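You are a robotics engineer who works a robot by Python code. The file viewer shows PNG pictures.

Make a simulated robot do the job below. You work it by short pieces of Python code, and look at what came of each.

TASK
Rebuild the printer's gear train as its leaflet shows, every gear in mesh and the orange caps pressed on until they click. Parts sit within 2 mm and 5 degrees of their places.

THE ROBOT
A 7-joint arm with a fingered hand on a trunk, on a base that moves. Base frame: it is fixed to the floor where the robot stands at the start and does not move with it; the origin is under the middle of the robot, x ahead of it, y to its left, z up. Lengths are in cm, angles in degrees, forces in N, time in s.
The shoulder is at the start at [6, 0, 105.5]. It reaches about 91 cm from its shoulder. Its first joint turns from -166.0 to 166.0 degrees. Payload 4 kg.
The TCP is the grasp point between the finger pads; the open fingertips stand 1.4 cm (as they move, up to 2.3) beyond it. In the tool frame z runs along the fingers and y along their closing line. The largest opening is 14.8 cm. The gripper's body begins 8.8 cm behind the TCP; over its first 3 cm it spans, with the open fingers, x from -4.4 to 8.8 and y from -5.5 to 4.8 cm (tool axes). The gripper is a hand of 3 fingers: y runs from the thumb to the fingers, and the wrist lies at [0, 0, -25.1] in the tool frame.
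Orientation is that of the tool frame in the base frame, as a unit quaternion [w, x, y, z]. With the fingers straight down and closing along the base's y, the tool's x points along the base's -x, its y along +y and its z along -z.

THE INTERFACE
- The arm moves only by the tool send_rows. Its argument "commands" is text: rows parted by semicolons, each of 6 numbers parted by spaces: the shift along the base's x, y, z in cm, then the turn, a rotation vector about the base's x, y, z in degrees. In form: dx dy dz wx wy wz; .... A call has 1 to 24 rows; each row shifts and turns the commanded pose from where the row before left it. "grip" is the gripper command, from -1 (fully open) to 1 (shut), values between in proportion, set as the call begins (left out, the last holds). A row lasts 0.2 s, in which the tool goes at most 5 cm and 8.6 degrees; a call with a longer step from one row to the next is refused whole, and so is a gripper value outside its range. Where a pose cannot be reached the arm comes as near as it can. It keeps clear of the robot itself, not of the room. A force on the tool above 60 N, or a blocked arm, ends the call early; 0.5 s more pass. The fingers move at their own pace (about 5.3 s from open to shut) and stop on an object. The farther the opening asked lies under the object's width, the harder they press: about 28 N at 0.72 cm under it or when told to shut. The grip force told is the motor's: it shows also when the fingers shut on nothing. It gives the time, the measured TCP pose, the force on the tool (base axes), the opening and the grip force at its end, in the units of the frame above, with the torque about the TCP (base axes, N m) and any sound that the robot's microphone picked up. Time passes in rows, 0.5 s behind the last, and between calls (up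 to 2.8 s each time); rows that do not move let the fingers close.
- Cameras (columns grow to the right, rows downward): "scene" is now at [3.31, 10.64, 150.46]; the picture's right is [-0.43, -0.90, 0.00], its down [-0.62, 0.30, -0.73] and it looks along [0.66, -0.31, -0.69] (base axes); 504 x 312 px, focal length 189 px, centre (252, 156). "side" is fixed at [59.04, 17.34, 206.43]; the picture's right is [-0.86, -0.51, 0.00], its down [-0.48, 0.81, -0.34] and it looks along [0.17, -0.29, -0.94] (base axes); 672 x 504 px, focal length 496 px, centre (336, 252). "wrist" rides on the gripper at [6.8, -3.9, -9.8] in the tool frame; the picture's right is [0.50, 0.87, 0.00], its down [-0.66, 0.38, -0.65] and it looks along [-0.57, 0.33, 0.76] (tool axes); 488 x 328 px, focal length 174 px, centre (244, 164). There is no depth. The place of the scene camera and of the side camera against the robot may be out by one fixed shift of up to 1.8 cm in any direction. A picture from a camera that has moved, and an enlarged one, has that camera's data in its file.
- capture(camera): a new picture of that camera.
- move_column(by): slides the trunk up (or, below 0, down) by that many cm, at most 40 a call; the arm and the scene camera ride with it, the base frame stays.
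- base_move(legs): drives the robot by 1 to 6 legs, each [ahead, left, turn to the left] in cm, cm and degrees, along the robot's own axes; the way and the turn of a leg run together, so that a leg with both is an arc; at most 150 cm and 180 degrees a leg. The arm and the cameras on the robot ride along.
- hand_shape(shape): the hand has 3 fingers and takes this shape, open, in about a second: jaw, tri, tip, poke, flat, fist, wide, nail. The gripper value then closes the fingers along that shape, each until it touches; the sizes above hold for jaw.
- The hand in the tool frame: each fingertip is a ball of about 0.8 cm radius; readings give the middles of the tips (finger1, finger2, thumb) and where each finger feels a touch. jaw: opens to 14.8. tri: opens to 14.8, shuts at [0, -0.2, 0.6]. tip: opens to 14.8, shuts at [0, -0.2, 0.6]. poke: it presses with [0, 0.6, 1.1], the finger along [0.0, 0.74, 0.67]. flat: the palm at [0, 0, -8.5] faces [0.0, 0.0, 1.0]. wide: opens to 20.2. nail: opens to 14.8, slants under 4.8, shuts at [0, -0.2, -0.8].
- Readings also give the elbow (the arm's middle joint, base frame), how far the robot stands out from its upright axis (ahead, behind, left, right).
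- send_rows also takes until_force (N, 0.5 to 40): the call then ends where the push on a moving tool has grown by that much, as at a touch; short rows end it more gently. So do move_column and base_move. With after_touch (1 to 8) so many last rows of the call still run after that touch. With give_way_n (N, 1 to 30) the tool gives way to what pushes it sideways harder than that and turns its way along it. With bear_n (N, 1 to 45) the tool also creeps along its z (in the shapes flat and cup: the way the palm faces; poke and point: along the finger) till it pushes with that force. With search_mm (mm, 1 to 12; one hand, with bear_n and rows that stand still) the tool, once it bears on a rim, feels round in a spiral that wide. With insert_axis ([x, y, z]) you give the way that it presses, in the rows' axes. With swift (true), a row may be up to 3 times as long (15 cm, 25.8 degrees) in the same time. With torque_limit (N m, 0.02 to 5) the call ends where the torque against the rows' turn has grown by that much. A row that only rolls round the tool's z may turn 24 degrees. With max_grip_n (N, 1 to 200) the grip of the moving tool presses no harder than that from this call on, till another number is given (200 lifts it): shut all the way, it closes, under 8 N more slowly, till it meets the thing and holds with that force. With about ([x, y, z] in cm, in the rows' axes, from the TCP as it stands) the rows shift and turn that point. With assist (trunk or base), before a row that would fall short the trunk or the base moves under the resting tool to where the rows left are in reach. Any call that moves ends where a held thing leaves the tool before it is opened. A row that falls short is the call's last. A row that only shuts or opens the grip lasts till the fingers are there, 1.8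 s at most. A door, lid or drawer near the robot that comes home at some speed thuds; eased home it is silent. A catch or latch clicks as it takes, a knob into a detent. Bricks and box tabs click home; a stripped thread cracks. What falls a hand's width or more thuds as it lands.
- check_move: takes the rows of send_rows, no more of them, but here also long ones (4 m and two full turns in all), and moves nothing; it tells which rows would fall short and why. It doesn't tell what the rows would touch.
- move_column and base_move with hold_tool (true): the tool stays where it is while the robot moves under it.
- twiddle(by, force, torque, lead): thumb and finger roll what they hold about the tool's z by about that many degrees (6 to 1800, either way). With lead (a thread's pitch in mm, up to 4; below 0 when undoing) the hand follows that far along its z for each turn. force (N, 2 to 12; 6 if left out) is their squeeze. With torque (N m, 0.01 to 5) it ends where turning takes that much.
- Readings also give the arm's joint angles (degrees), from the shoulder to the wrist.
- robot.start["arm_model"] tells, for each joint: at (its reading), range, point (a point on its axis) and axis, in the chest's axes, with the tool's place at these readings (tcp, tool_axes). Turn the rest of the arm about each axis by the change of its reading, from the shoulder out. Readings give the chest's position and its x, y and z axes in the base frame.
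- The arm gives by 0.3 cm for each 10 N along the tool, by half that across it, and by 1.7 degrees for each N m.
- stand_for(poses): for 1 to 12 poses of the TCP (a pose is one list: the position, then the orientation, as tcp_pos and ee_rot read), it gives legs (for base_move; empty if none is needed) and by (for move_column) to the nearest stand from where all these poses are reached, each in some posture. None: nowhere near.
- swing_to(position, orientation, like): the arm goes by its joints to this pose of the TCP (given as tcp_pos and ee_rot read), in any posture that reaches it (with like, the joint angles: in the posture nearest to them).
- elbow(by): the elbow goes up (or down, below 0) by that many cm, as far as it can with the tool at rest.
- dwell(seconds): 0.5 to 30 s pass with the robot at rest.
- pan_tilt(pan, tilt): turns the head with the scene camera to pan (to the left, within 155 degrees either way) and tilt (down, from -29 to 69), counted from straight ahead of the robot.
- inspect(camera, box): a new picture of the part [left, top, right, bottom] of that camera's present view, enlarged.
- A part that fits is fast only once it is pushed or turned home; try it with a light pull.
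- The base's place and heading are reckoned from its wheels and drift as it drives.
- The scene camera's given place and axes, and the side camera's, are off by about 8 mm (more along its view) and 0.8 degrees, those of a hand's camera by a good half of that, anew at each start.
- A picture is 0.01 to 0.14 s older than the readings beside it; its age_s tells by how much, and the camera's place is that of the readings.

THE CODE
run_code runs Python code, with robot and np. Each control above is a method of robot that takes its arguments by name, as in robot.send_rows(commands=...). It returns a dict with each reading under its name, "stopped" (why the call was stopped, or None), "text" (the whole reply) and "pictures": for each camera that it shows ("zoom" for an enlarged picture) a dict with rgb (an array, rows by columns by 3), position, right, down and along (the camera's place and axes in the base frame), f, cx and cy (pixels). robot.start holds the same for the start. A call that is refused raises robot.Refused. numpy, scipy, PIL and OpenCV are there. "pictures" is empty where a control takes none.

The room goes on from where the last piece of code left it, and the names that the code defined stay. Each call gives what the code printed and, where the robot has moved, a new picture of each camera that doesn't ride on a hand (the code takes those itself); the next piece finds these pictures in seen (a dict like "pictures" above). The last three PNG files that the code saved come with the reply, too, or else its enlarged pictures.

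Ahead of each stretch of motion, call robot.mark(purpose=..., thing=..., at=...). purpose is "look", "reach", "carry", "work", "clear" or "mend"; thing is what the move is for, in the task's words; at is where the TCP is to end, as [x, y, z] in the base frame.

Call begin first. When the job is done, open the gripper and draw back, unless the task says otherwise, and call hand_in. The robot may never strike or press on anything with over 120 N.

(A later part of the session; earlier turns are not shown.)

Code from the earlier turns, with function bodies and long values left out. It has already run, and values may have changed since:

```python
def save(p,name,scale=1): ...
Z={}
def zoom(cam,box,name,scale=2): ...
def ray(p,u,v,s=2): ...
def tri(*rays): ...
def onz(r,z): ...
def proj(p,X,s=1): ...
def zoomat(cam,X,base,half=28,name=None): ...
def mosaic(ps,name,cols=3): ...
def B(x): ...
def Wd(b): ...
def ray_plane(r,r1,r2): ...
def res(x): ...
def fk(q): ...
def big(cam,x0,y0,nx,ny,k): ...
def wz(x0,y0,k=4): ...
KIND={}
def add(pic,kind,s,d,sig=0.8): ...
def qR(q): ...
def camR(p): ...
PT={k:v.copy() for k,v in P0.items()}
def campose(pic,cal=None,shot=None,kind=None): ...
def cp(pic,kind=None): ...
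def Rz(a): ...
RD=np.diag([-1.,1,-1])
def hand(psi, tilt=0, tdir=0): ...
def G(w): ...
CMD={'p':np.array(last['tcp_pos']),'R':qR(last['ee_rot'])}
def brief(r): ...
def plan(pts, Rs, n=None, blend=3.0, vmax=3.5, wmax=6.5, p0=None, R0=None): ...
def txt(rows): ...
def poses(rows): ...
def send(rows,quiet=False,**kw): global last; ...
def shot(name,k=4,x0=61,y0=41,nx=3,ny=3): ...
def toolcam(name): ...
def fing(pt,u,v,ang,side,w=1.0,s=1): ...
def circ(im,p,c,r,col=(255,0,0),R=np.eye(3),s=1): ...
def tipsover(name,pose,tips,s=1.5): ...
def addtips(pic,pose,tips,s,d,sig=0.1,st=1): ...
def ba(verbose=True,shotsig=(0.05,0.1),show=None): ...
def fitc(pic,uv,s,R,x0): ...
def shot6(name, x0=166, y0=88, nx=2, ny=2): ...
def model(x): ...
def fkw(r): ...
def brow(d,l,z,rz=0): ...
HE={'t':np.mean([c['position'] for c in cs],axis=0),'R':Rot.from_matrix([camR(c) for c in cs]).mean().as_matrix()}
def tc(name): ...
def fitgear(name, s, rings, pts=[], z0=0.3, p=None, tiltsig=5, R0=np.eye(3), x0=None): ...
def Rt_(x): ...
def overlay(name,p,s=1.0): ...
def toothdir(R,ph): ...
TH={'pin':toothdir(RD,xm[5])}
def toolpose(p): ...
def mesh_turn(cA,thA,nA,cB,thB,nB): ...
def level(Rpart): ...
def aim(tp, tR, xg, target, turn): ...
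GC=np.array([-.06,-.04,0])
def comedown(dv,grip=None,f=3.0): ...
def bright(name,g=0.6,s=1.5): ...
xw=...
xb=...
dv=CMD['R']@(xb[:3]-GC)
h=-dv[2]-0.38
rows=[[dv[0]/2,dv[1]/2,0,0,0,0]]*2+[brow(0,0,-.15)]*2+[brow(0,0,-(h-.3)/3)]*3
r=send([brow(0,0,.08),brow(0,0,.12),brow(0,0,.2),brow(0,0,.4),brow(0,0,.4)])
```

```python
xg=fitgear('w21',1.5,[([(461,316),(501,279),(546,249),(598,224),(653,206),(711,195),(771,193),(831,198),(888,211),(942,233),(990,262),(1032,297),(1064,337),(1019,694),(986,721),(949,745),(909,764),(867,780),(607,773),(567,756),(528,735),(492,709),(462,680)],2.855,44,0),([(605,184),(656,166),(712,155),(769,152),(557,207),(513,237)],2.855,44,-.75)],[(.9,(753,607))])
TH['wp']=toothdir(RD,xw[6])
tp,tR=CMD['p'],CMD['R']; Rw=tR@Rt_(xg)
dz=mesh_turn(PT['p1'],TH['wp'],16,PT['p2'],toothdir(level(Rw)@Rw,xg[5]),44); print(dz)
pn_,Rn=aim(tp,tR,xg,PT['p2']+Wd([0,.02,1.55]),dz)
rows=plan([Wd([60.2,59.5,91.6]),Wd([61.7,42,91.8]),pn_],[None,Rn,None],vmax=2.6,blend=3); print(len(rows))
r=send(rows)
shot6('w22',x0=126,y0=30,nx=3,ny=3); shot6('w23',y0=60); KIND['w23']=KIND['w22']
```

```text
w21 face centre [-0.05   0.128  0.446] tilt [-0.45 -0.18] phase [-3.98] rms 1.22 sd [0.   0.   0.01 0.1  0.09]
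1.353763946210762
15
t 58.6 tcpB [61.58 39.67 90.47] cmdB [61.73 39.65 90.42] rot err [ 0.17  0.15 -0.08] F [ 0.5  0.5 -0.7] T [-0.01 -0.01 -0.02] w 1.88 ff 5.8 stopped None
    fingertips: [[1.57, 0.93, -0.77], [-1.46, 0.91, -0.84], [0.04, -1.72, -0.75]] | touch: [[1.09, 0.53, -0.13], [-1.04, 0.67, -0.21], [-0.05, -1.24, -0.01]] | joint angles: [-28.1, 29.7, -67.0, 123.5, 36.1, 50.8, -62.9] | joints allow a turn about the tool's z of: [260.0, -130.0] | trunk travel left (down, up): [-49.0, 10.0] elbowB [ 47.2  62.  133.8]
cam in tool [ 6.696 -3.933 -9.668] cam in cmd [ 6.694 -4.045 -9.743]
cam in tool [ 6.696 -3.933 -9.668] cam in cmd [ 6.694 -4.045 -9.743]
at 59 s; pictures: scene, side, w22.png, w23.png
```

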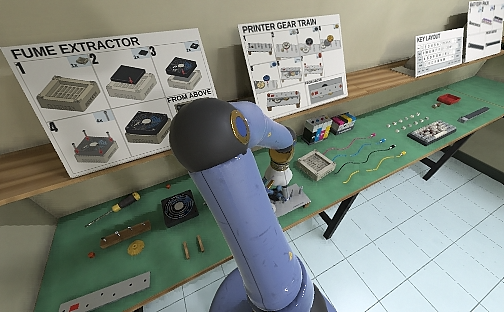

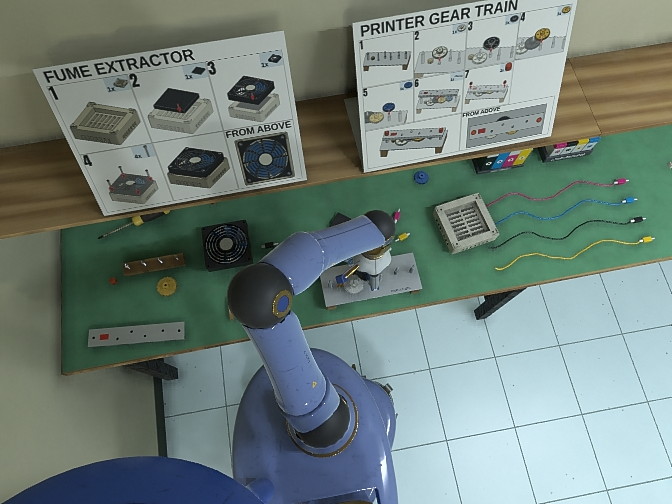

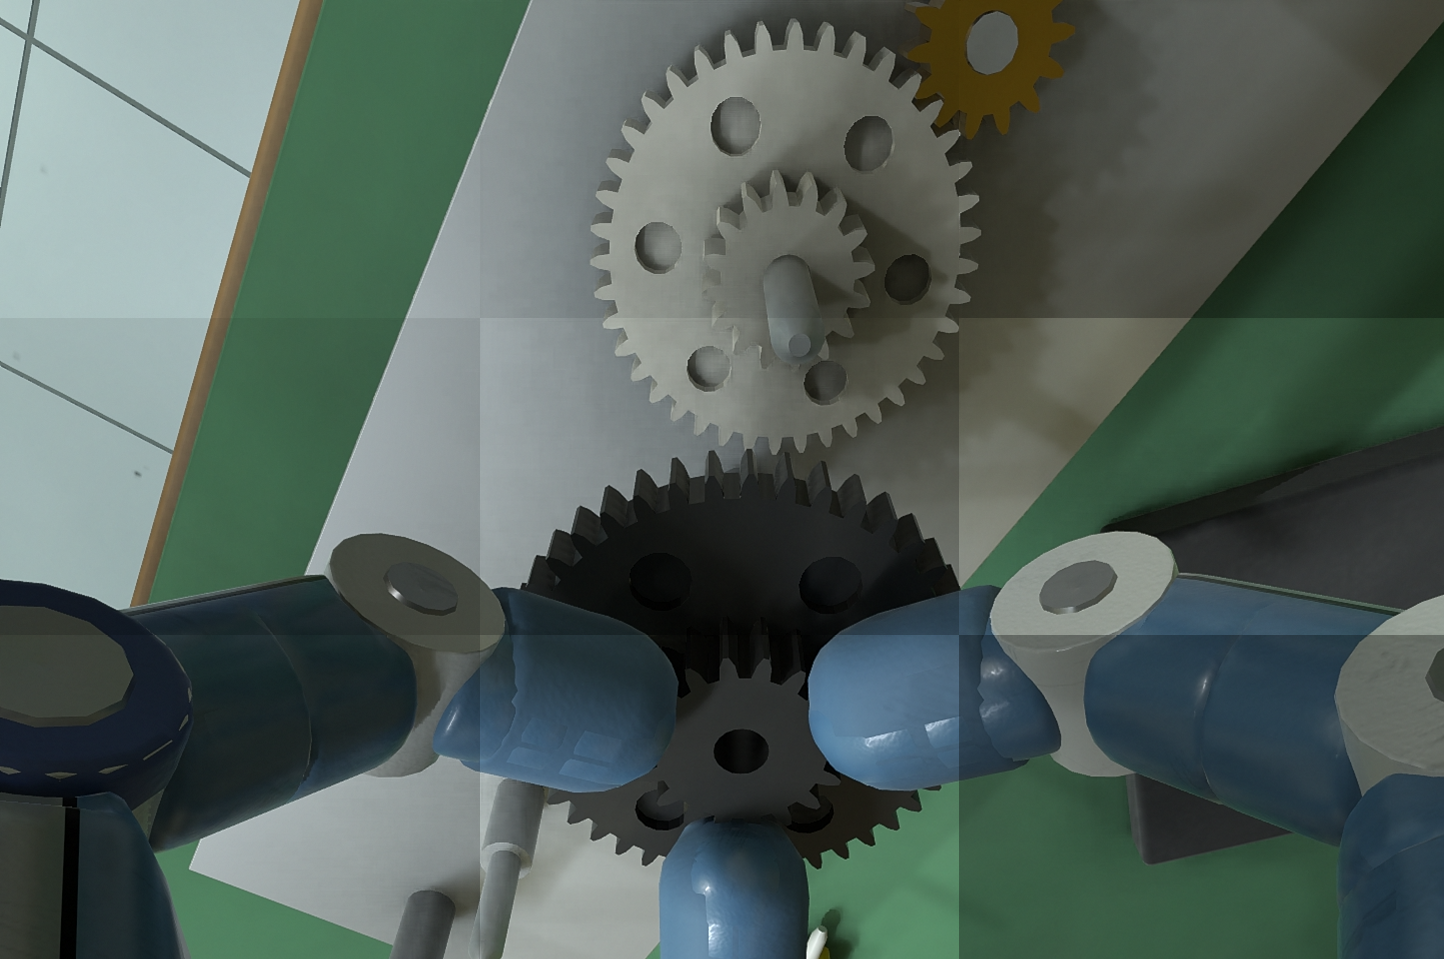

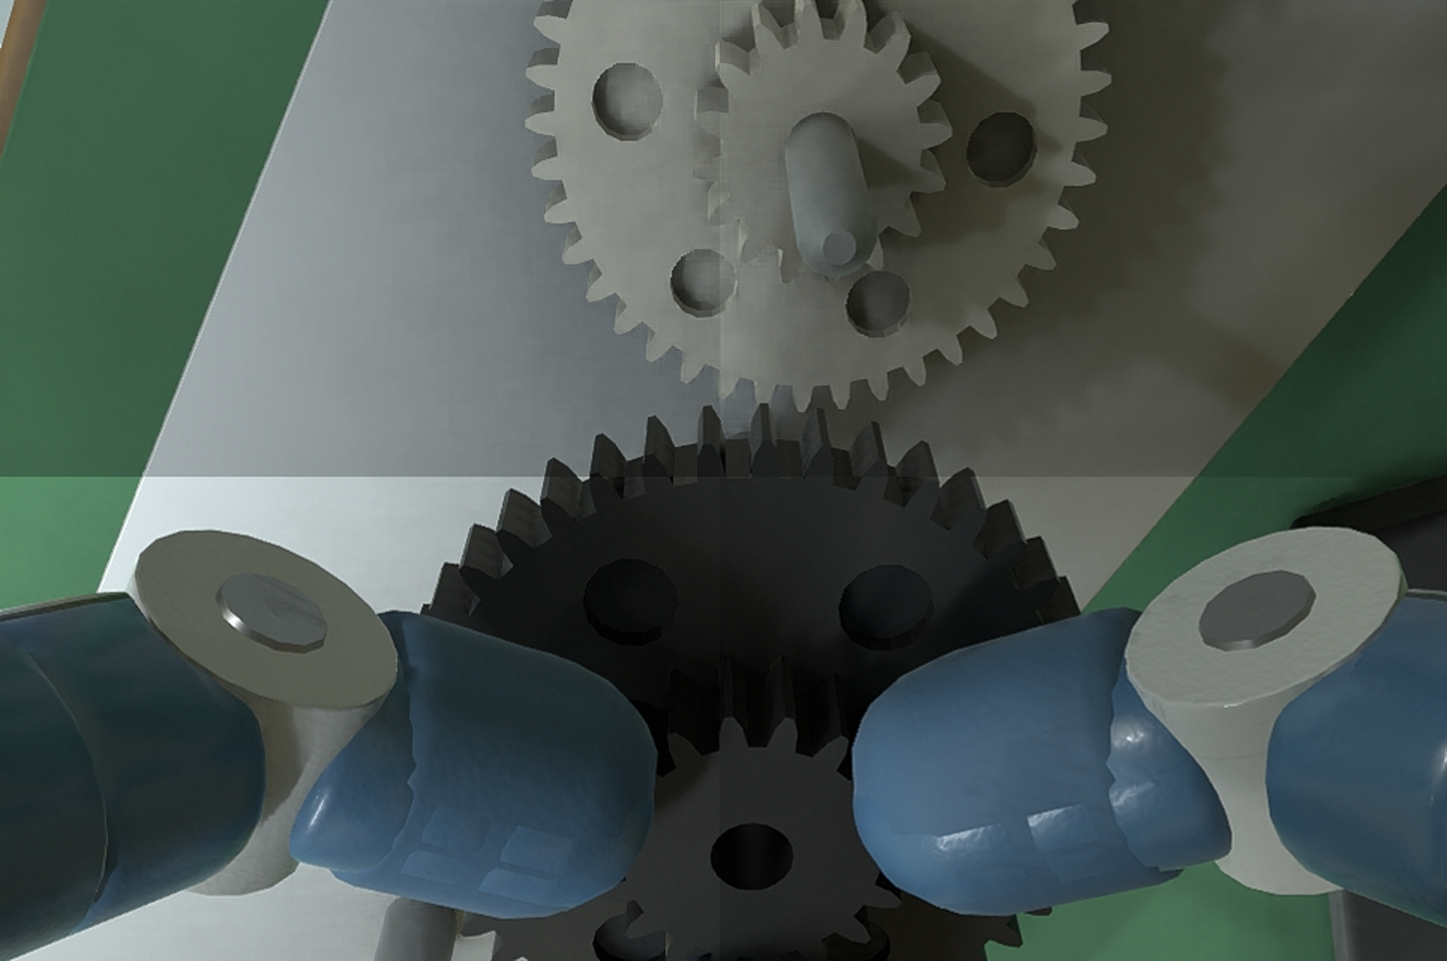

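```python
add('w22',KIND['w22'],1,{'p1':(799,344),'pin':(992,42),'c2':(190,868),'fa':(1148,862)},1.0); add('w23',KIND['w22'],1.5,{'p1':(838,247)},.7)
ba(shotsig=(0.08,0.12),show=['p1','p2','pin'])
xg=fitgear('w22',1,[([(567,822),(591,839),(617,854),(644,865),(817,869),(845,858),(872,845),(897,829),(920,810)],2.855,44,0),([(538,556),(556,530),(581,506),(609,486),(640,470),(675,458),(712,451),(750,449),(787,452),(824,461),(858,474),(889,492),(915,514),(936,539)],2.855,44,-.75)],[(.9,(741,751))])
xw=fitgear('w22',1,[([(591,228),(590,262),(595,295),(603,326),(615,354),(631,379),(650,402),(672,420),(696,435),(721,445),(748,452),(774,455),(801,453),(828,447),(854,436),(880,422),(903,405),(926,383),(944,358),(960,330),(971,299),(978,266),(981,231),(979,197),(973,163)],2.605,40,0),([(874,267),(870,303),(866,231),(844,203),(851,336),(720,222),(744,196)],1.1,16,.9)],[],p=cp('w22'),R0=RD,x0=[*PT['p1'][:2],85,0,0],tiltsig=1); print(B(xw[:3]))
TH['wp']=toothdir(RD,xw[6])
def report(name,xg,pin,h=.75):
    tp,tR=toolpose(cp(name)); Rw=tR@Rt_(xg); print('tool',B(tp),'cmd',B(CMD['p']),'bottom - pin',B(tp+tR@xg[:3]+h*Rw[:,2]-PT[pin]),'axis',B(Rw[:,2])); return tp,tR,Rw
tp,tR,Rw=report('w22',xg,'p2')
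dz=mesh_turn(PT['p1'],TH['wp'],16,PT['p2'],toothdir(level(Rw)@Rw,xg[5]),44); print('turn',dz)
```

```text
side [ 0.534  0.258  0.98   0.523  0.122 -0.028] [0.283 0.309 0.202 0.14  0.131 0.103]
scene [ 1.481  0.13   2.293  0.113 -0.286  0.612] [0.121 0.105 0.121 0.066 0.092 0.081]
wrist [-0.417  0.64   0.408  0.203  0.023 -0.117] [0.055 0.053 0.063 0.099 0.098 0.096]
odo [-0.429 -0.499  0.232] [0.072 0.093 0.048]
w16 [-0.119 -0.068 -0.067  0.007 -0.003  0.016]
w17 [ 0.056  0.031  0.005 -0.017  0.028  0.005]
w2 [-0.033  0.042 -0.008  0.017 -0.003 -0.078]
w22 [ 0.132 -0.012 -0.078 -0.015 -0.066  0.011]
p1 [60.301 42.991 88.461] [0.05 0.04 0.07]
p2 [61.831 39.572 88.452] [0.05 0.05 0.07]
pin [61.045 46.298 85.11 ] [0.06 0.05 0.09]
a 0.31 ; b 0.60 ; b3 0.00 ; c 0.35 ; c1 0.40 ; c2 0.20 ; d 0.45 ; e 0.44 ; f 0.75 ; fL 0.54 ; fL2 0.25 ; g 0.58 ; w0z 0.56 ; w1 0.83 ; w10 0.69 ; w10L 0.50 ; w10R 0.16 ; w11 0.41 ; w12 0.41 ; w12L 0.40 ; w13 0.56 ; w16 0.25 ; w17 0.07 ; w2 0.28 ; w22 0.23 ; w23 0.40 ; 
fix [-0.2  0.5 -0.1 -1.4  0.1  0.5 -1.   0.4  0.6  1.4 -0.9  0.4  0.   0.9
 -1.9  0.6 -0.6 -0.1 -0.5 -0.3  1.4 -0.1  2.  -1.4  1.9  0.9  0.6  0.1
 -0.5 -1.3]
w22 face centre [-0.066  0.127  0.466] tilt [-0.64 -0.86] phase [-4.15] rms 0.83 sd [0.01 0.   0.01 0.17 0.17]
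w22 face centre [ 72.257 -16.275  85.011] tilt [ 0.31 -0.06] phase [-0.59  8.65] rms 0.56 sd [0.   0.01 0.02 0.23 0.22]
[60.295 43.018 85.011]
tool [61.575 39.598 90.538] cmd [61.732 39.65  90.424] bottom - pin [-0.13  -0.046  0.868] axis [ 0.003 -0.012 -1.   ]
turn 1.0293252394621306
at 59 s; pictures: none, as the robot has not moved
```

```python
xg[3:5]=[-.55,-.5]
pn_,Rn=aim(tp,tR,xg,PT['p2']+Wd([0,.02,0.95]),dz)
rows=list(plan([pn_],[Rn],n=2))+[brow(0,0,-.25)]*4+[brow(0,0,-.4)]*4+[brow(0,0,-.2)]*4+[brow(0,0,-.1)]*6
r=send(rows,until_force=3.0)
shot6('w24',y0=75); bright('w24',.75)
```

```text
t 62.8 tcpB [61.8  39.66 86.12] cmdB [61.86 39.7  85.76] rot err [ 0.35 -0.21  0.12] F [-0.3 -0.7  0.6] T [-0.01  0.02  0.  ] w 1.86 ff 4.5 stopped stopped in row 19: the force on the tool changed by as much as was asked; the commanded pose now lies on the row's line, as far along as the tool got
    fingertips: [[1.48, 0.78, -0.81], [-1.58, 0.81, -0.76], [0.04, -1.72, -0.75]] | touch: [[0.95, 0.55, -0.06], [-1.11, 0.58, -0.08], [-0.09, -1.13, -0.16]] | joint angles: [-21.1, 33.5, -58.5, 125.1, 42.4, 45.1, -69.0] | joints allow a turn about the tool's z of: [260.0, -200.0] | trunk travel left (down, up): [-49.0, 10.0] | stopped in row 19: the force on the tool changed by as much as was asked; the commanded pose now lies on the row's line, as far along as the tool got elbowB [ 49.9  60.8 132.4]
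cam in tool [ 6.791 -3.932 -9.881] cam in cmd [ 6.791 -3.932 -9.881]
at 63 s; pictures: scene, side, w24.png
```

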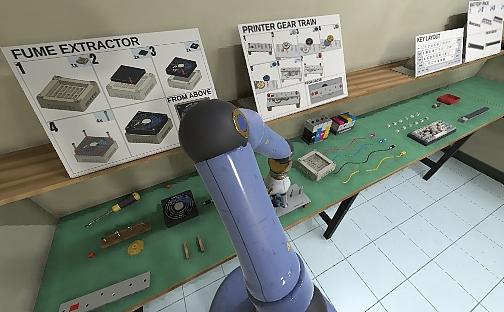

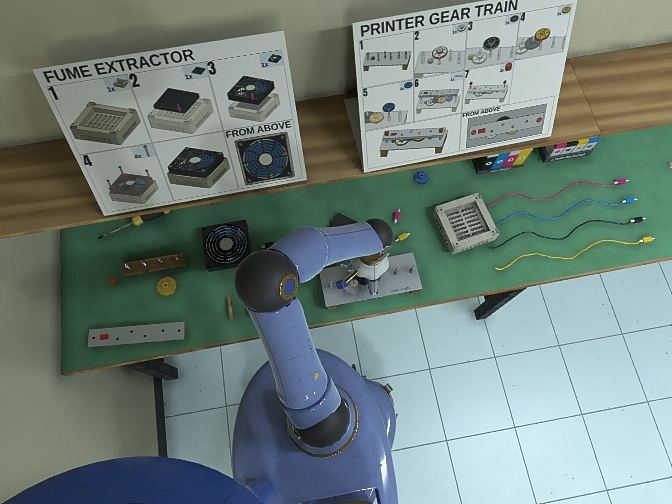

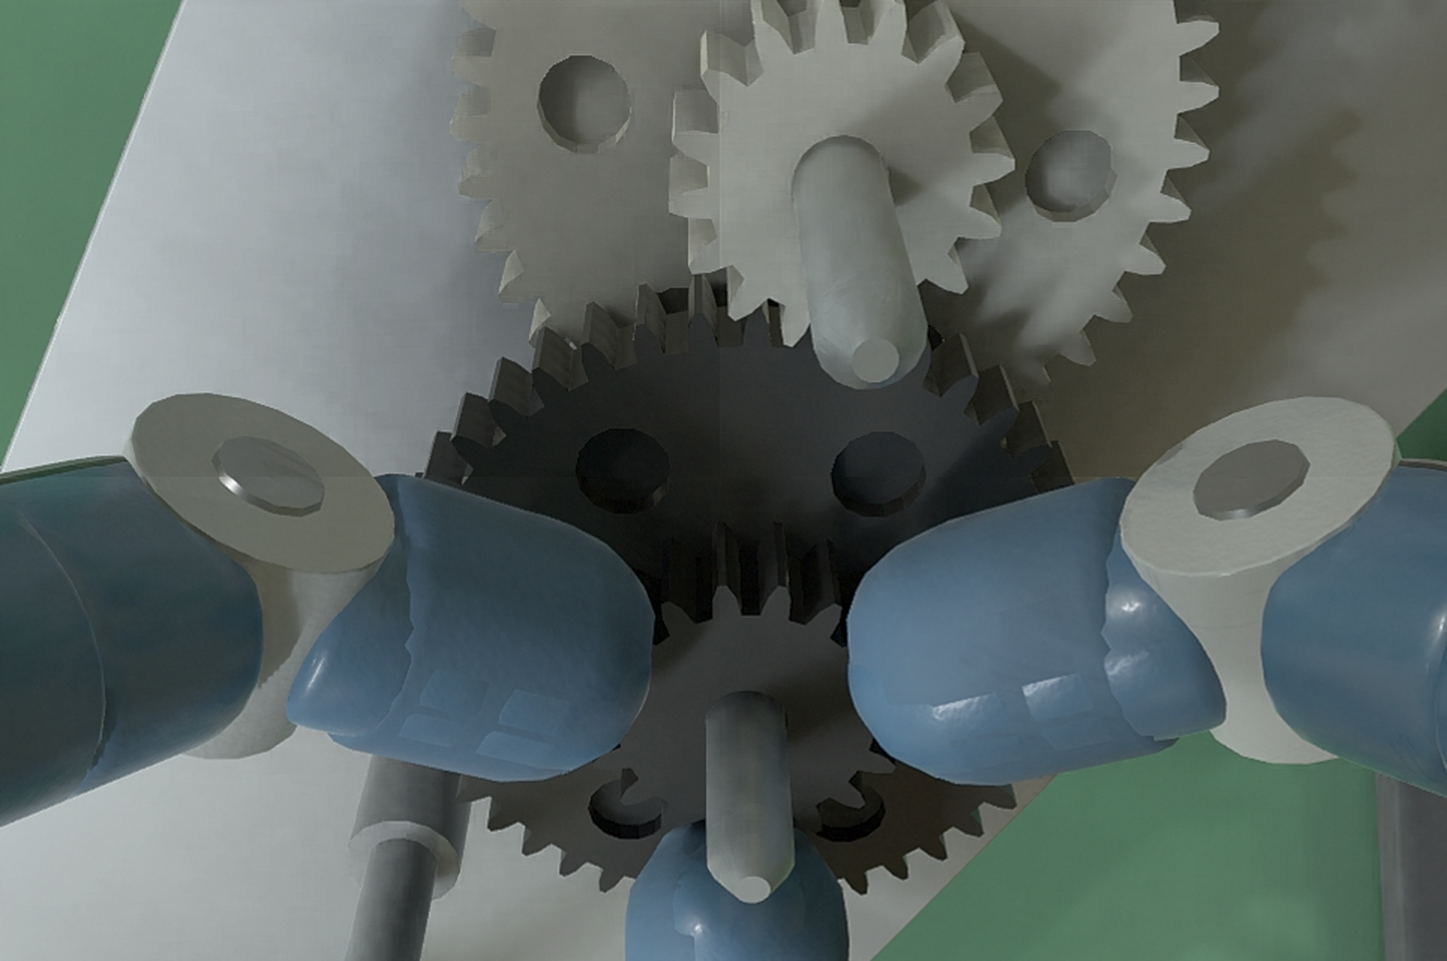

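```python
add('w24',KIND['w24'],1.5,{'p1':(876,360),'p2':(754,890)},.7)
for k in ('sh1','sh3'): KIND[k]=('side',0,None)
for k in ('sh2','sh4'): KIND[k]=('scene',0,None)
R_=lambda n,u,v,s=1: ray(cp(n),u,v,s)
for a,b in [(R_('sh1',0,267),(R_('sh2',0,126),R_('sh2',503,208))),(R_('sh1',671,153),(R_('sh2',0,126),R_('sh2',503,208))),(R_('sh3',0,254),(R_('sh4',0,129),R_('sh4',503,213))),(R_('sh3',671,140),(R_('sh4',0,129),R_('sh4',503,213))),(R_('sh3',0,254),(R_('c2',0,208),R_('c2',690,0)))]:
    print('shelf lower edge',B(ray_plane(a,*b)))
for a,b in [((404,400),(316,495)),((504,381),(399,463)),((604,363),(478,431)),((704,346),(554,402))]: print('screw',B(tri(R_('a',*a,2),R_('c2',*b))[0]))
print('block',B(onz(R_('c2',318,556),80.1)),B(onz(R_('c2',607,438),80.1)))
print('back edge',B(onz(R_('c2',52,375),80.1)),B(onz(R_('c2',1007,45),80.1)),B(onz(R_('c1',0,297,1.5),80.1)),B(onz(R_('c1',850,12,1.5),80.1)))
print('fan',[B(tri(R_('a',*a,2),R_('c2',*b))[0]).round(1) for a,b in [((881,178),(679,269)),((1122,136),(836,211)),((1154,359),(874,331)),((906,404),(703,401))]])
def wristclear(rows):
    out=[]
    for p,R in poses(rows):
        c=[]
        for back,rad in ((25.1,5.4),(18,4.8),(11,5.0)):
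            w=B(p-back*R[:,2]); dd=75.3-w[0]; dzz=111.1-w[2]
            c.append((np.hypot(max(dd,0),max(dzz,0)))-rad)
        out.append(min(c))
    return np.array(out).round(1)
y=PT['yellow']
```

```text
shelf lower edge [ 76.011  38.264 110.792]
shelf lower edge [ 75.908  20.553 110.918]
shelf lower edge [ 75.997  80.002 110.842]
shelf lower edge [ 75.945  63.179 110.872]
shelf lower edge [ 75.885  79.945 111.053]
screw [76.575 99.589 83.932]
screw [76.768 95.503 83.6  ]
screw [76.724 91.234 83.732]
screw [76.723 87.037 83.64 ]
block [ 75.263 101.261  80.1  ] [75.231 85.376 80.1  ]
back edge [ 96.499 117.872  80.1  ] [96.746 51.505 80.1  ] [96.677 58.233 80.1  ] [96.118  1.005 80.1  ]
fan [array([82.8, 78.8, 84.1]), array([82.9, 68.3, 84. ]), array([72.3, 68.3, 84.1]), array([72.3, 78.7, 84.2])]
at 63 s; pictures: none, as the robot has not moved
```

```python
def wristclear(rows):
    out=[]
    for p,R in poses(rows):
        c=[]
        for back,rad in ((25.1,5.4),(18,4.8),(11,5.0)):
            w=B(p-back*R[:,2]); dd=75.9-w[0]; dzz=110.85-w[2]
            c.append((np.hypot(max(dd,0),max(dzz,0)))-rad)
        out.append(min(c))
    return np.array(out).round(1)
robot.mark(purpose='clear',thing='black gear',at=[float(v) for v in CMD['p']+[0,0,4]])
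r=send([brow(0,0,0),brow(0,0,.1),brow(0,0,1.0),brow(0,0,1.6),brow(0,0,1.3)],grip=G(3.0))
shot6('w25',y0=70); bright('w25',.7)
y=PT['yellow']
robot.mark(purpose='reach',thing='yellow gear',at=[float(v) for v in y-[0,0,.45]])
rows=plan([Wd([61.8,45,91.3]),Wd([62,60,91]),Wd([65.5,86,85.5]),y+Wd([-.2,0,1.7])],[None,None,hand(120,3),None],vmax=3.8,blend=4); print(len(rows),wristclear(rows))
print(robot.check_move(commands=txt(rows))['text'])
r=send(rows)
shot6('w26');
```

```text
t 65.0 tcpB [61.83 39.65 90.03] cmdB [61.8  39.66 90.12] rot err [-0.04 -0.11 -0.  ] F [ 0.2 -0.2  0.3] T [0.02 0.01 0.01] w 2.91 ff 0.0 stopped None
    fingertips: [[2.0, 1.01, -0.74], [-1.99, 1.13, -0.73], [0.01, -2.33, -0.76]] | joint angles: [-26.1, 28.9, -64.4, 123.5, 35.6, 49.7, -63.6] | joints allow a turn about the tool's z of: [270.0, -130.0] | trunk travel left (down, up): [-49.0, 10.0] elbowB [ 47.6  61.3 134.3]
cam in tool [ 6.816 -4.119 -9.923] cam in cmd [ 6.816 -4.116 -9.82 ]
18 [8.6 8.6 8.7 8.8 8.9 8.9 8.9 8.7 8.3 8.  7.6 7.3 6.9 6.5 5.3 3.6 2.6 2.2]
every row is in reach
fingertips at the last pose, as now bent (base frame): [[116.5, 8.8, 84.3], [113.5, 6.1, 84.3], [112.7, 10.0, 84.1]]
t 69.1 tcpB [70.17 90.74 83.4 ] cmdB [69.96 90.65 83.39] rot err [-0.15  0.36 -0.07] F [-0.2 -0.2 -0.9] T [-0.    0.03  0.02] w 2.91 ff 0.0 stopped None
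    fingertips: [[2.0, 1.01, -0.74], [-1.99, 1.13, -0.73], [0.01, -2.33, -0.76]] | joint angles: [-76.6, 57.2, -55.0, 89.7, 51.1, 58.8, 7.1] | joints allow a turn about the tool's z of: [170.0, -250.0] | trunk travel left (down, up): [-49.0, 10.0] elbowB [ 40.3  84.2 122.1]
cam in tool [ 6.757 -3.824 -9.754] cam in cmd [ 6.883 -3.542 -9.755]
at 69 s; pictures: scene, side, w25.png, w26.png
```

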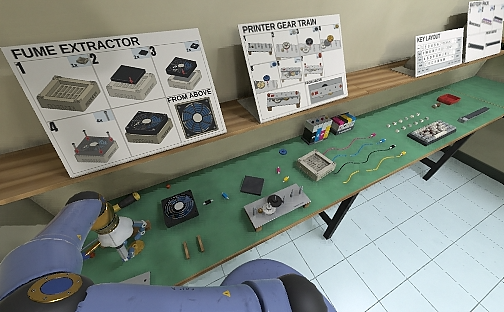

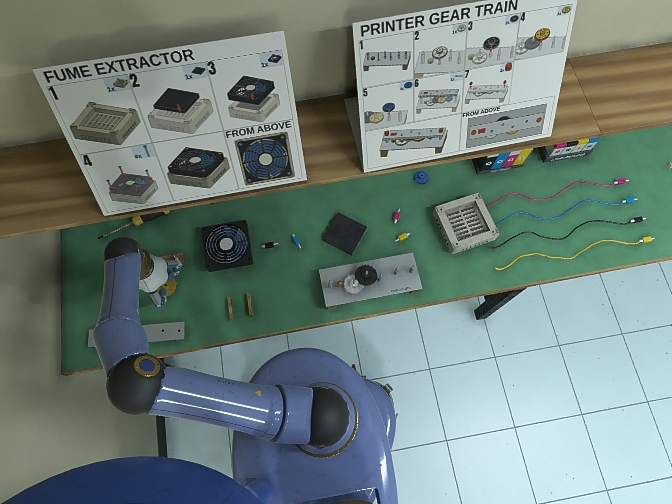

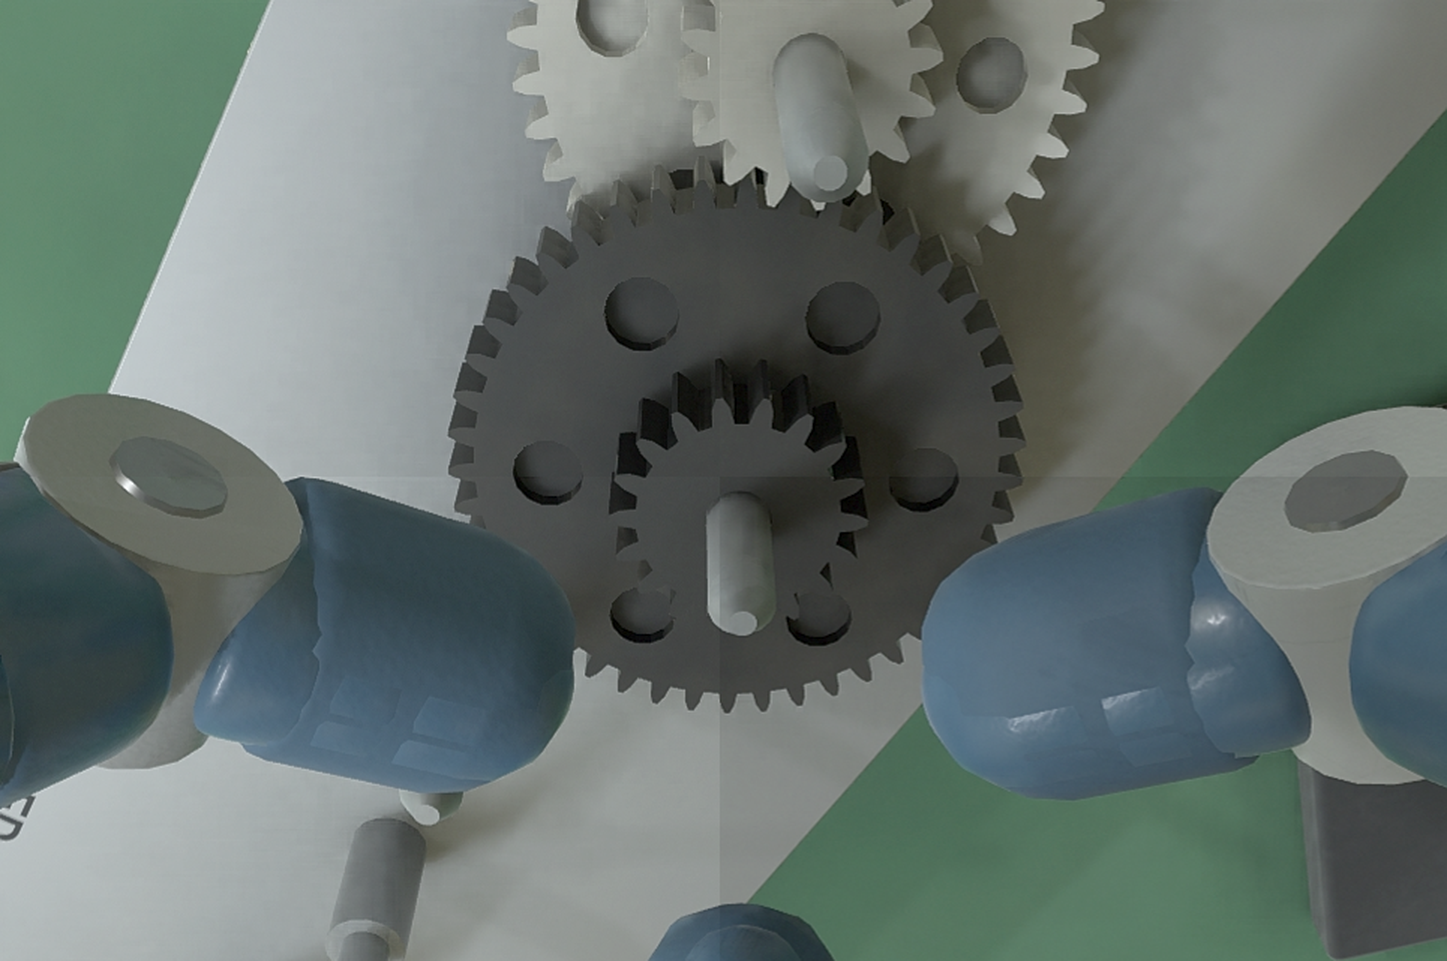

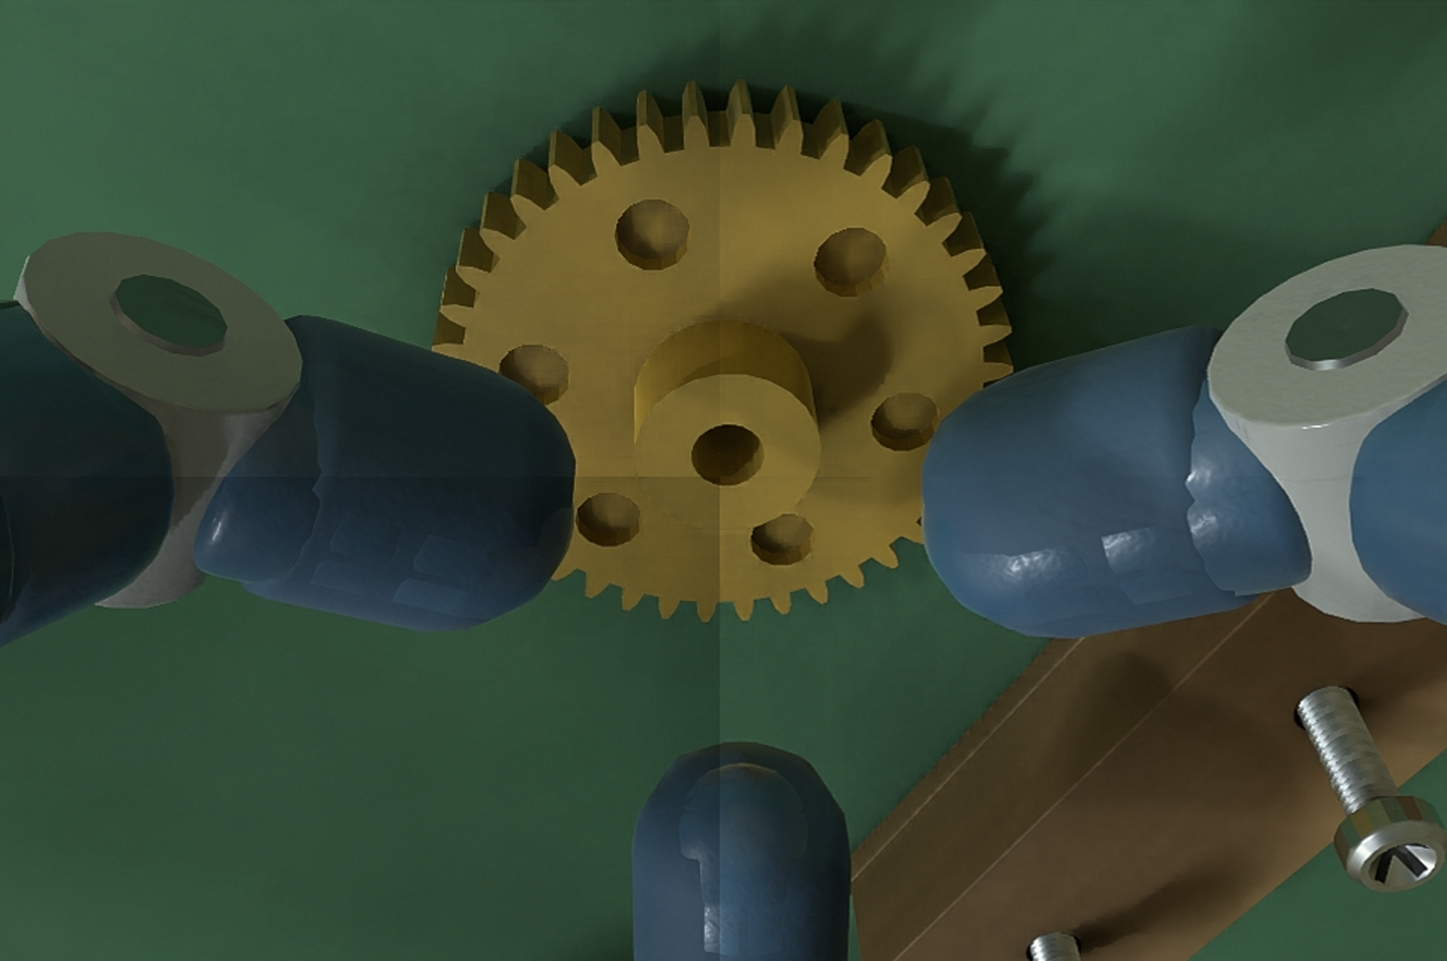

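```python
add('w25',KIND['w25'],1.5,{'p1':(830,173),'p2':(742,622),'p3':(426,813)},.7)
add('w26',KIND['w26'],1.5,{'yellow':(728,454)},.8)
yt=[(440,310),(456,268),(480,230),(512,196),(551,166),(594,142),(641,125),(691,116),(742,114),(792,120),(842,134),(887,156),(926,183),(960,215),(986,251),(1003,290),(1011,330),(1012,371),(896,567),(861,586),(824,603),(785,614),(745,620),(706,622),(666,618),(626,609),(588,596)]
x=fitgear('w26',1.5,[(yt,2.605,40,0),([(554,131),(597,107),(643,90),(692,81),(741,80),(791,86),(838,99),(881,120)],2.605,40,-.75)],[],z0=2.5,tiltsig=3)
for h in (.7,.8,.9): print(h,proj(tc('w26'),x[:3]+Rt_(x)@[0,0,-h],1.5))
print('hub dia',185/1.5/1042*((x[:3]-[0,0,.8]-HE['t'])@HE['R'][:,2]),'axis',B(CMD['R']@Rt_(x)[:,2]))
p=robot.capture(camera='wrist')['pictures']['wrist']; save(p,'w.png',2); Z['w26f']=p; KIND['w26f']=KIND['w26']
```

```text
w26 face centre [-0.133 -0.065  2.592] tilt [1.93 0.83] phase [0.02] rms 1.14 sd [0.   0.   0.01 0.14 0.12]
0.7 [724.986 442.635]
0.8 [725.361 449.075]
0.9 [725.739 455.585]
hub dia 1.5939561980375423 axis [ 0.019  0.014 -1.   ]
at 69 s; pictures: w.png
```

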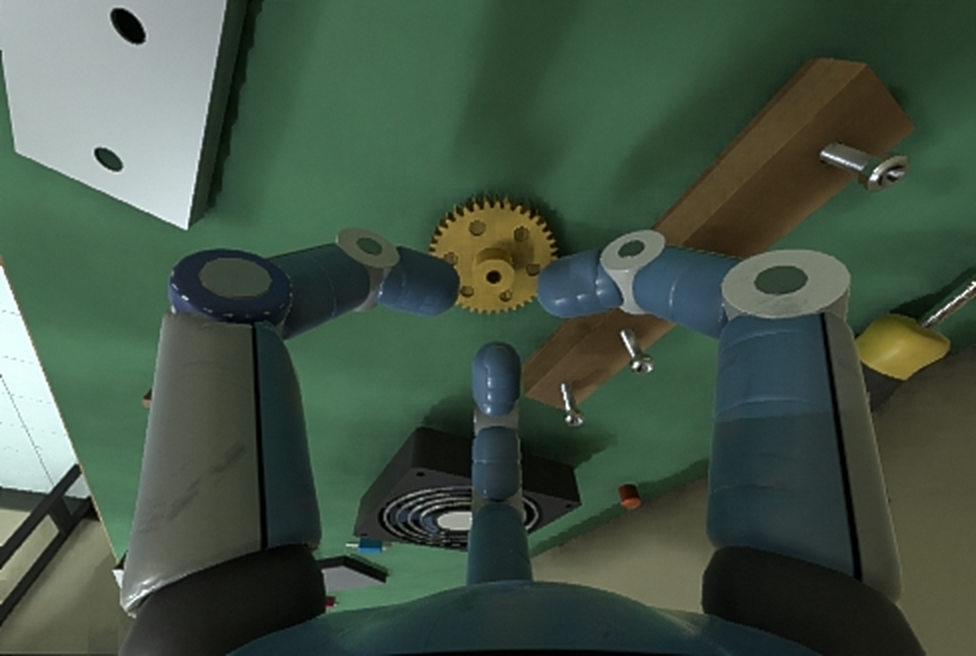

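```python
Z['w26p']=robot.inspect(camera='wrist',box=[0,0,183,123])['pictures']['zoom']; KIND['w26p']=KIND['w26']; save(Z['w26p'],'a.png',2)
Z['w26c']=robot.inspect(camera='wrist',box=[275,220,356.4,274.7])['pictures']['zoom']; KIND['w26c']=KIND['w26']; save(Z['w26c'],'b.png',2)
dv=CMD['R']@(x[:3]+[.01,.01,0]-GC-[0,0,.36]); print(B(dv))
r=send(plan([CMD['p']+dv],[None],n=4))
r=send([brow(0,0,0)]*4,grip=1,max_grip_n=6)
robot.mark(purpose='carry',thing='yellow gear',at=[float(v) for v in (*PT['p3'][:2],87.0)])
if r['finger_force']>4 and r['grip_width']>0.7:
    r=send([brow(0,0,.08),brow(0,0,.12),brow(0,0,.2),brow(-.1,0,.4),brow(-.2,0,.4)])
shot6('w27');
```

```text
[ 0.102 -0.063 -2.23 ]
t 70.1 tcpB [70.12 90.52 81.15] cmdB [70.06 90.58 81.16] rot err [-0.15  0.36 -0.07] F [-0.2  0.1 -0.3] T [ 0.   -0.03 -0.04] w 2.91 ff 0.0 stopped None
    fingertips: [[2.0, 1.01, -0.74], [-1.99, 1.13, -0.73], [0.01, -2.33, -0.76]] | joint angles: [-75.6, 58.7, -53.1, 90.4, 52.4, 56.2, 6.1] | joints allow a turn about the tool's z of: [170.0, -250.0] | trunk travel left (down, up): [-49.0, 10.0] elbowB [ 40.4  84.5 121. ]
t 72.4 tcpB [70.13 90.54 81.2 ] cmdB [70.06 90.58 81.16] rot err [-0.3   0.29 -0.08] F [ 1.1 -0.   1.1] T [-0.03  0.01  0.05] w 1.18 ff 6.2 stopped None
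    mean force: [0.14, -0.3, 1.23] | fingertips: [[1.1, 0.61, -0.91], [-1.11, 0.57, -0.88], [0.06, -1.3, -0.87]] | touch: [[0.83, 0.15, -0.36], [-0.63, 0.4, -0.14], [0.16, -0.8, -0.15]] | joint angles: [-75.6, 58.6, -53.1, 90.4, 52.4, 56.2, 6.1] | joints allow a turn about the tool's z of: [170.0, -250.0] | trunk travel left (down, up): [-49.0, 10.0] elbowB [ 40.4  84.5 121. ]
t 73.8 tcpB [69.83 90.6  82.38] cmdB [69.76 90.58 82.36] rot err [-0.19  0.25 -0.08] F [-0.5 -0.7  0.2] T [0.01 0.02 0.  ] w 1.16 ff 4.6 stopped None
    fingertips: [[1.1, 0.61, -0.91], [-1.11, 0.57, -0.88], [-0.02, -1.34, -0.89]] | touch: [[0.7, 0.19, -0.23], [-0.6, 0.37, -0.28], [0.08, -0.91, -0.16]] | joint angles: [-76.4, 57.2, -53.8, 91.0, 51.4, 56.9, 6.6] | joints allow a turn about the tool's z of: [170.0, -250.0] | trunk travel left (down, up): [-49.0, 10.0] elbowB [ 40.3  84.6 121.8]
cam in tool [ 6.849 -3.931 -9.782] cam in cmd [ 6.898 -3.814 -9.789]
at 74 s; pictures: scene, side, a.png, b.png, w27.png
```

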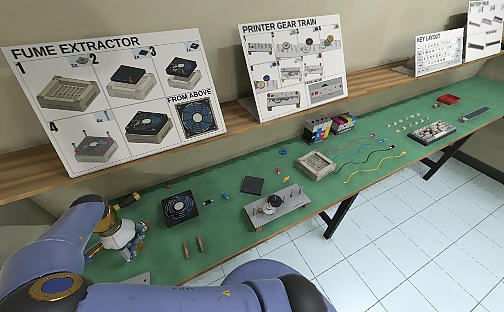

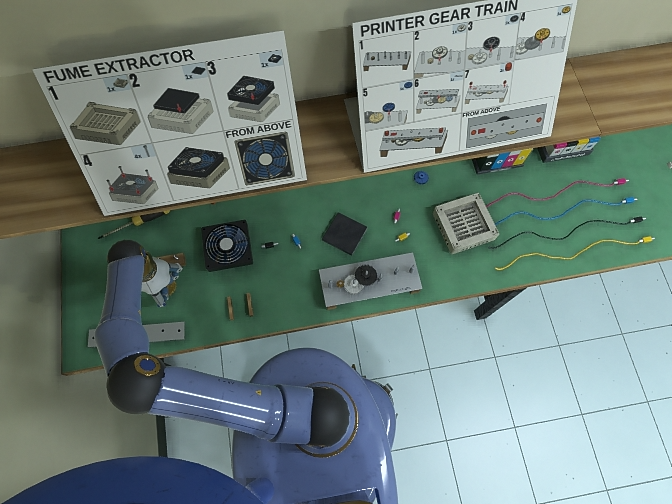

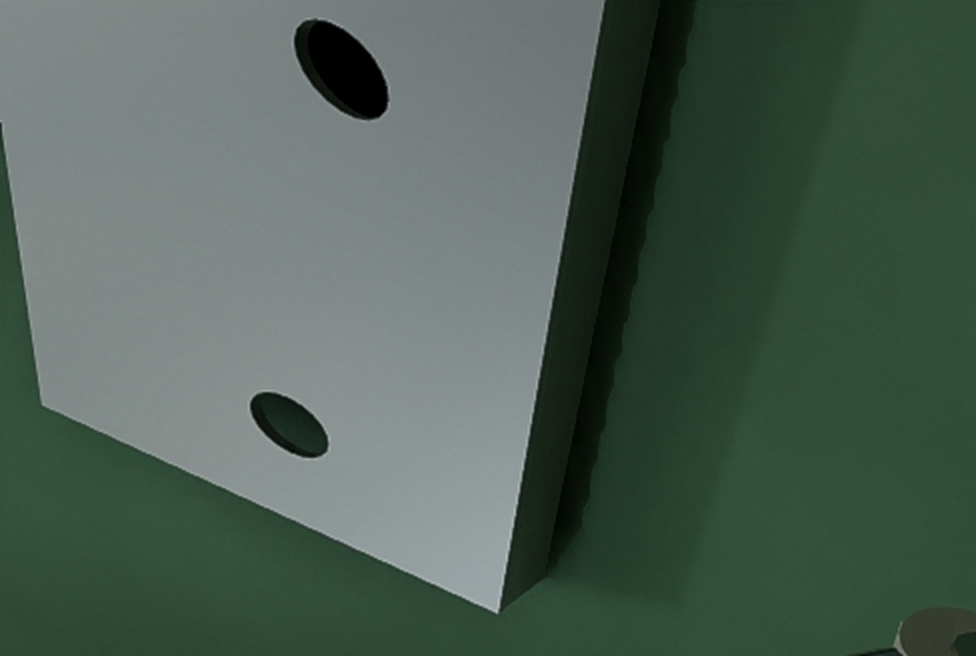

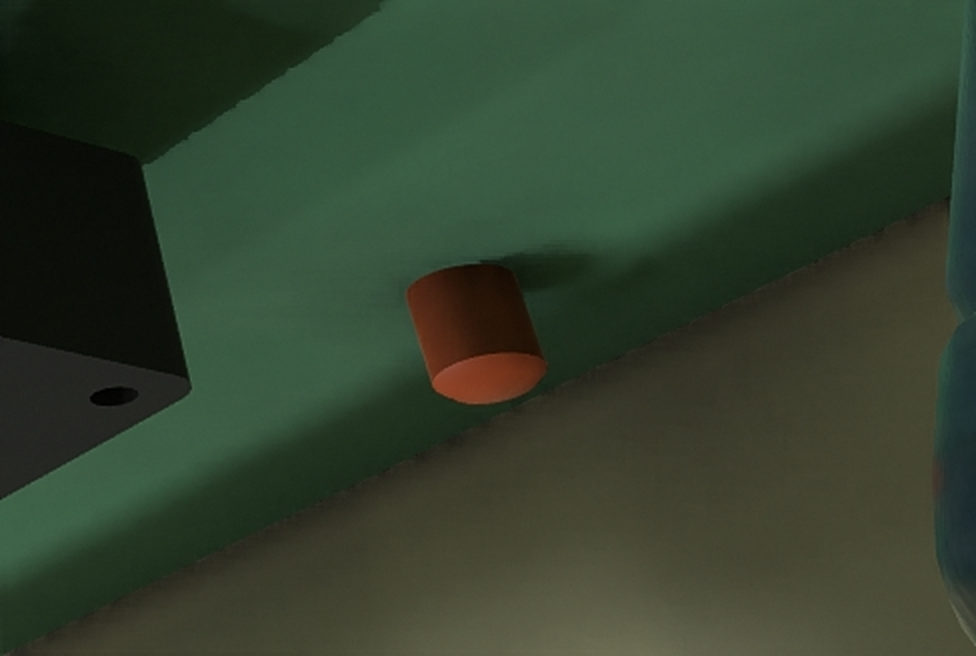

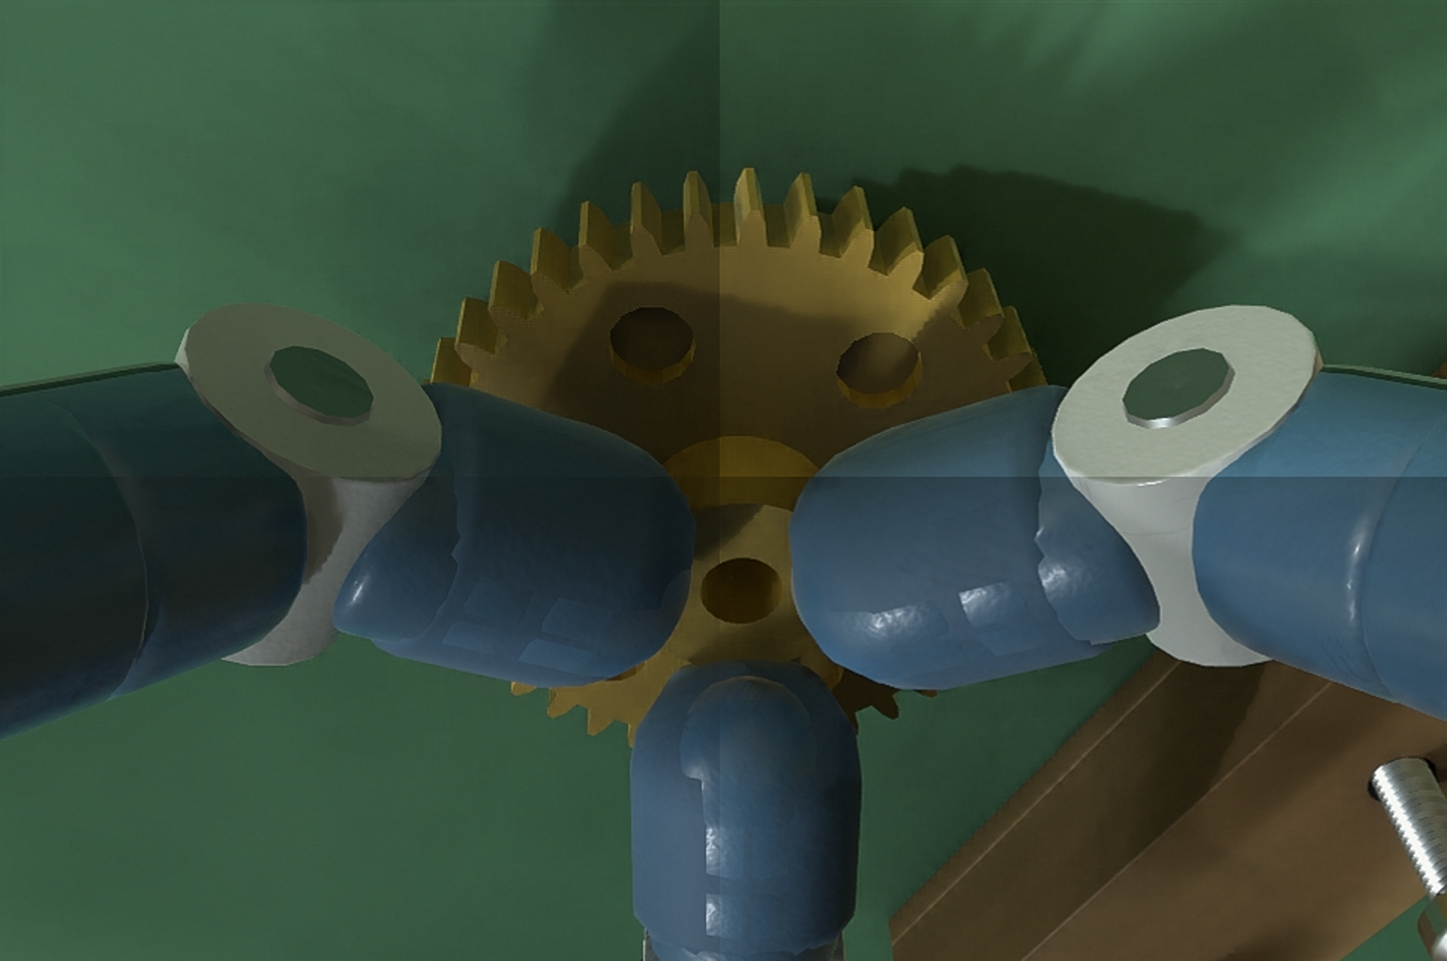

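```python
add('w26p',KIND['w26'],2,{'h4':(341,69),'h5':(289,425)},.8); add('w26c',KIND['w26'],2,{'cap2':(489,378)},1)
ba(False,shotsig=(0.08,0.12)); print([(k,B(PT[k])) for k in ('cap1','cap2','h0','h5','p2','p3','p4','blue','yellow')])
xg=fitgear('w27',1.5,[([(454,346),(490,305),(532,272),(581,245),(635,226),(692,214),(751,211),(810,217),(866,231),(918,254),(965,283),(1004,320),(896,717),(591,736),(550,716),(512,693)],2.605,40,0),([(498,261),(538,228),(585,202),(637,183),(692,171),(749,168),(806,173),(860,187),(909,208),(952,236)],2.605,40,-.75)],[(.86,(741,591))])
xk=fitgear('w25',1.5,[([(448,430),(449,468),(453,393),(587,677),(620,691),(655,703),(691,710),(726,713),(762,711),(798,705),(834,695),(868,681),(900,663),(1024,482),(1026,444),(1022,406)],2.855,44,0),([(616,478),(615,518),(638,443),(673,416),(720,399),(766,400),(811,417),(845,446),(866,483),(868,523)],1.225,18,.9)],[],p=cp('w25'),R0=RD,x0=[*PT['p2'][:2],85.8,0,0],tiltsig=1); print(B(xk[:3]))
TH['kp']=toothdir(RD,xk[6])
```

```text
[('cap1', array([ 74.257, 104.12 ,  81.308])), ('cap2', array([92.404, 76.228, 81.318])), ('h0', array([ 60.015, 109.323,  81.238])), ('h5', array([57.772, 88.233, 81.24 ])), ('p2', array([61.802, 39.531, 88.509])), ('p3', array([60.426, 36.145, 88.505])), ('p4', array([61.38 , 31.788, 88.504])), ('blue', array([88.58 , 17.457, 81.739])), ('yellow', array([70.169, 90.53 , 81.741]))]
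w27 face centre [-0.004 -0.044  0.486] tilt [1.33 0.27] phase [-1.4] rms 1.36 sd [0.   0.   0.01 0.14 0.11]
w25 face centre [ 70.675 -19.676  85.868] tilt [-0.34  0.18] phase [ 0.81 -3.4 ] rms 1.23 sd [0.   0.01 0.02 0.12 0.13]
[61.775 39.572 85.868]
at 74 s; pictures: none, as the robot has not moved
```

```python
tp,tR=CMD['p'],CMD['R']; Rw=tR@Rt_(xg)
dz=-60+mesh_turn(PT['p2'],TH['kp'],18,PT['p3'],toothdir(Rz(-60)@level(Rw)@Rw,xg[5]),40); print(dz)
pn_,Rn=aim(tp,tR,xg,PT['p3']+Wd([.08,.06,1.4]),dz)
rows=plan([Wd([66.5,86,84.8]),Wd([61.5,58,91.4]),Wd([60.5,39,91.6]),pn_],[None,None,Rn,None],vmax=3.1,blend=4); print(len(rows),wristclear(rows))
r=send(rows)
shot6('w28',x0=126,y0=30,nx=3,ny=3); shot6('w29'); KIND['w29']=KIND['w28']
Z['w28b']=robot.inspect(camera='wrist',box=[183,170,305,252])['pictures']['zoom']; KIND['w28b']=KIND['w28']; save(Z['w28b'],'a.png',2)
```

```text
-56.691090130550364
22 [ 3.   3.5  4.5  5.4  5.9  6.4  6.8  7.3  7.8  8.2  8.7  9.1  9.5  9.7
  9.8  9.9 10.  10.1 10.2 10.2 10.2 10.2]
t 78.6 tcpB [60.59 36.23 90.44] cmdB [60.53 36.18 90.39] rot err [ 0.1   0.26 -0.18] F [-1.1  0.4  0.4] T [-0.01  0.02 -0.02] w 1.08 ff 4.2 stopped None
    fingertips: [[1.14, 0.65, -0.78], [-1.21, 0.6, -0.95], [-0.01, -1.39, -0.86]] | touch: [[0.61, 0.4, -0.01], [-0.57, 0.47, -0.14], [0.05, -0.87, -0.06]] | joint angles: [-26.7, 35.5, -73.5, 123.1, 43.2, 53.2, -16.0] | joints allow a turn about the tool's z of: [210.0, -190.0] | trunk travel left (down, up): [-49.0, 10.0] elbowB [ 49.8  62.5 132.3]
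cam in tool [ 6.65  -4.077 -9.78 ] cam in cmd [ 6.765 -4.023 -9.825]
cam in tool [ 6.65  -4.077 -9.78 ] cam in cmd [ 6.765 -4.023 -9.825]
at 79 s; pictures: scene, side, w28.png, w29.png, a.png
```

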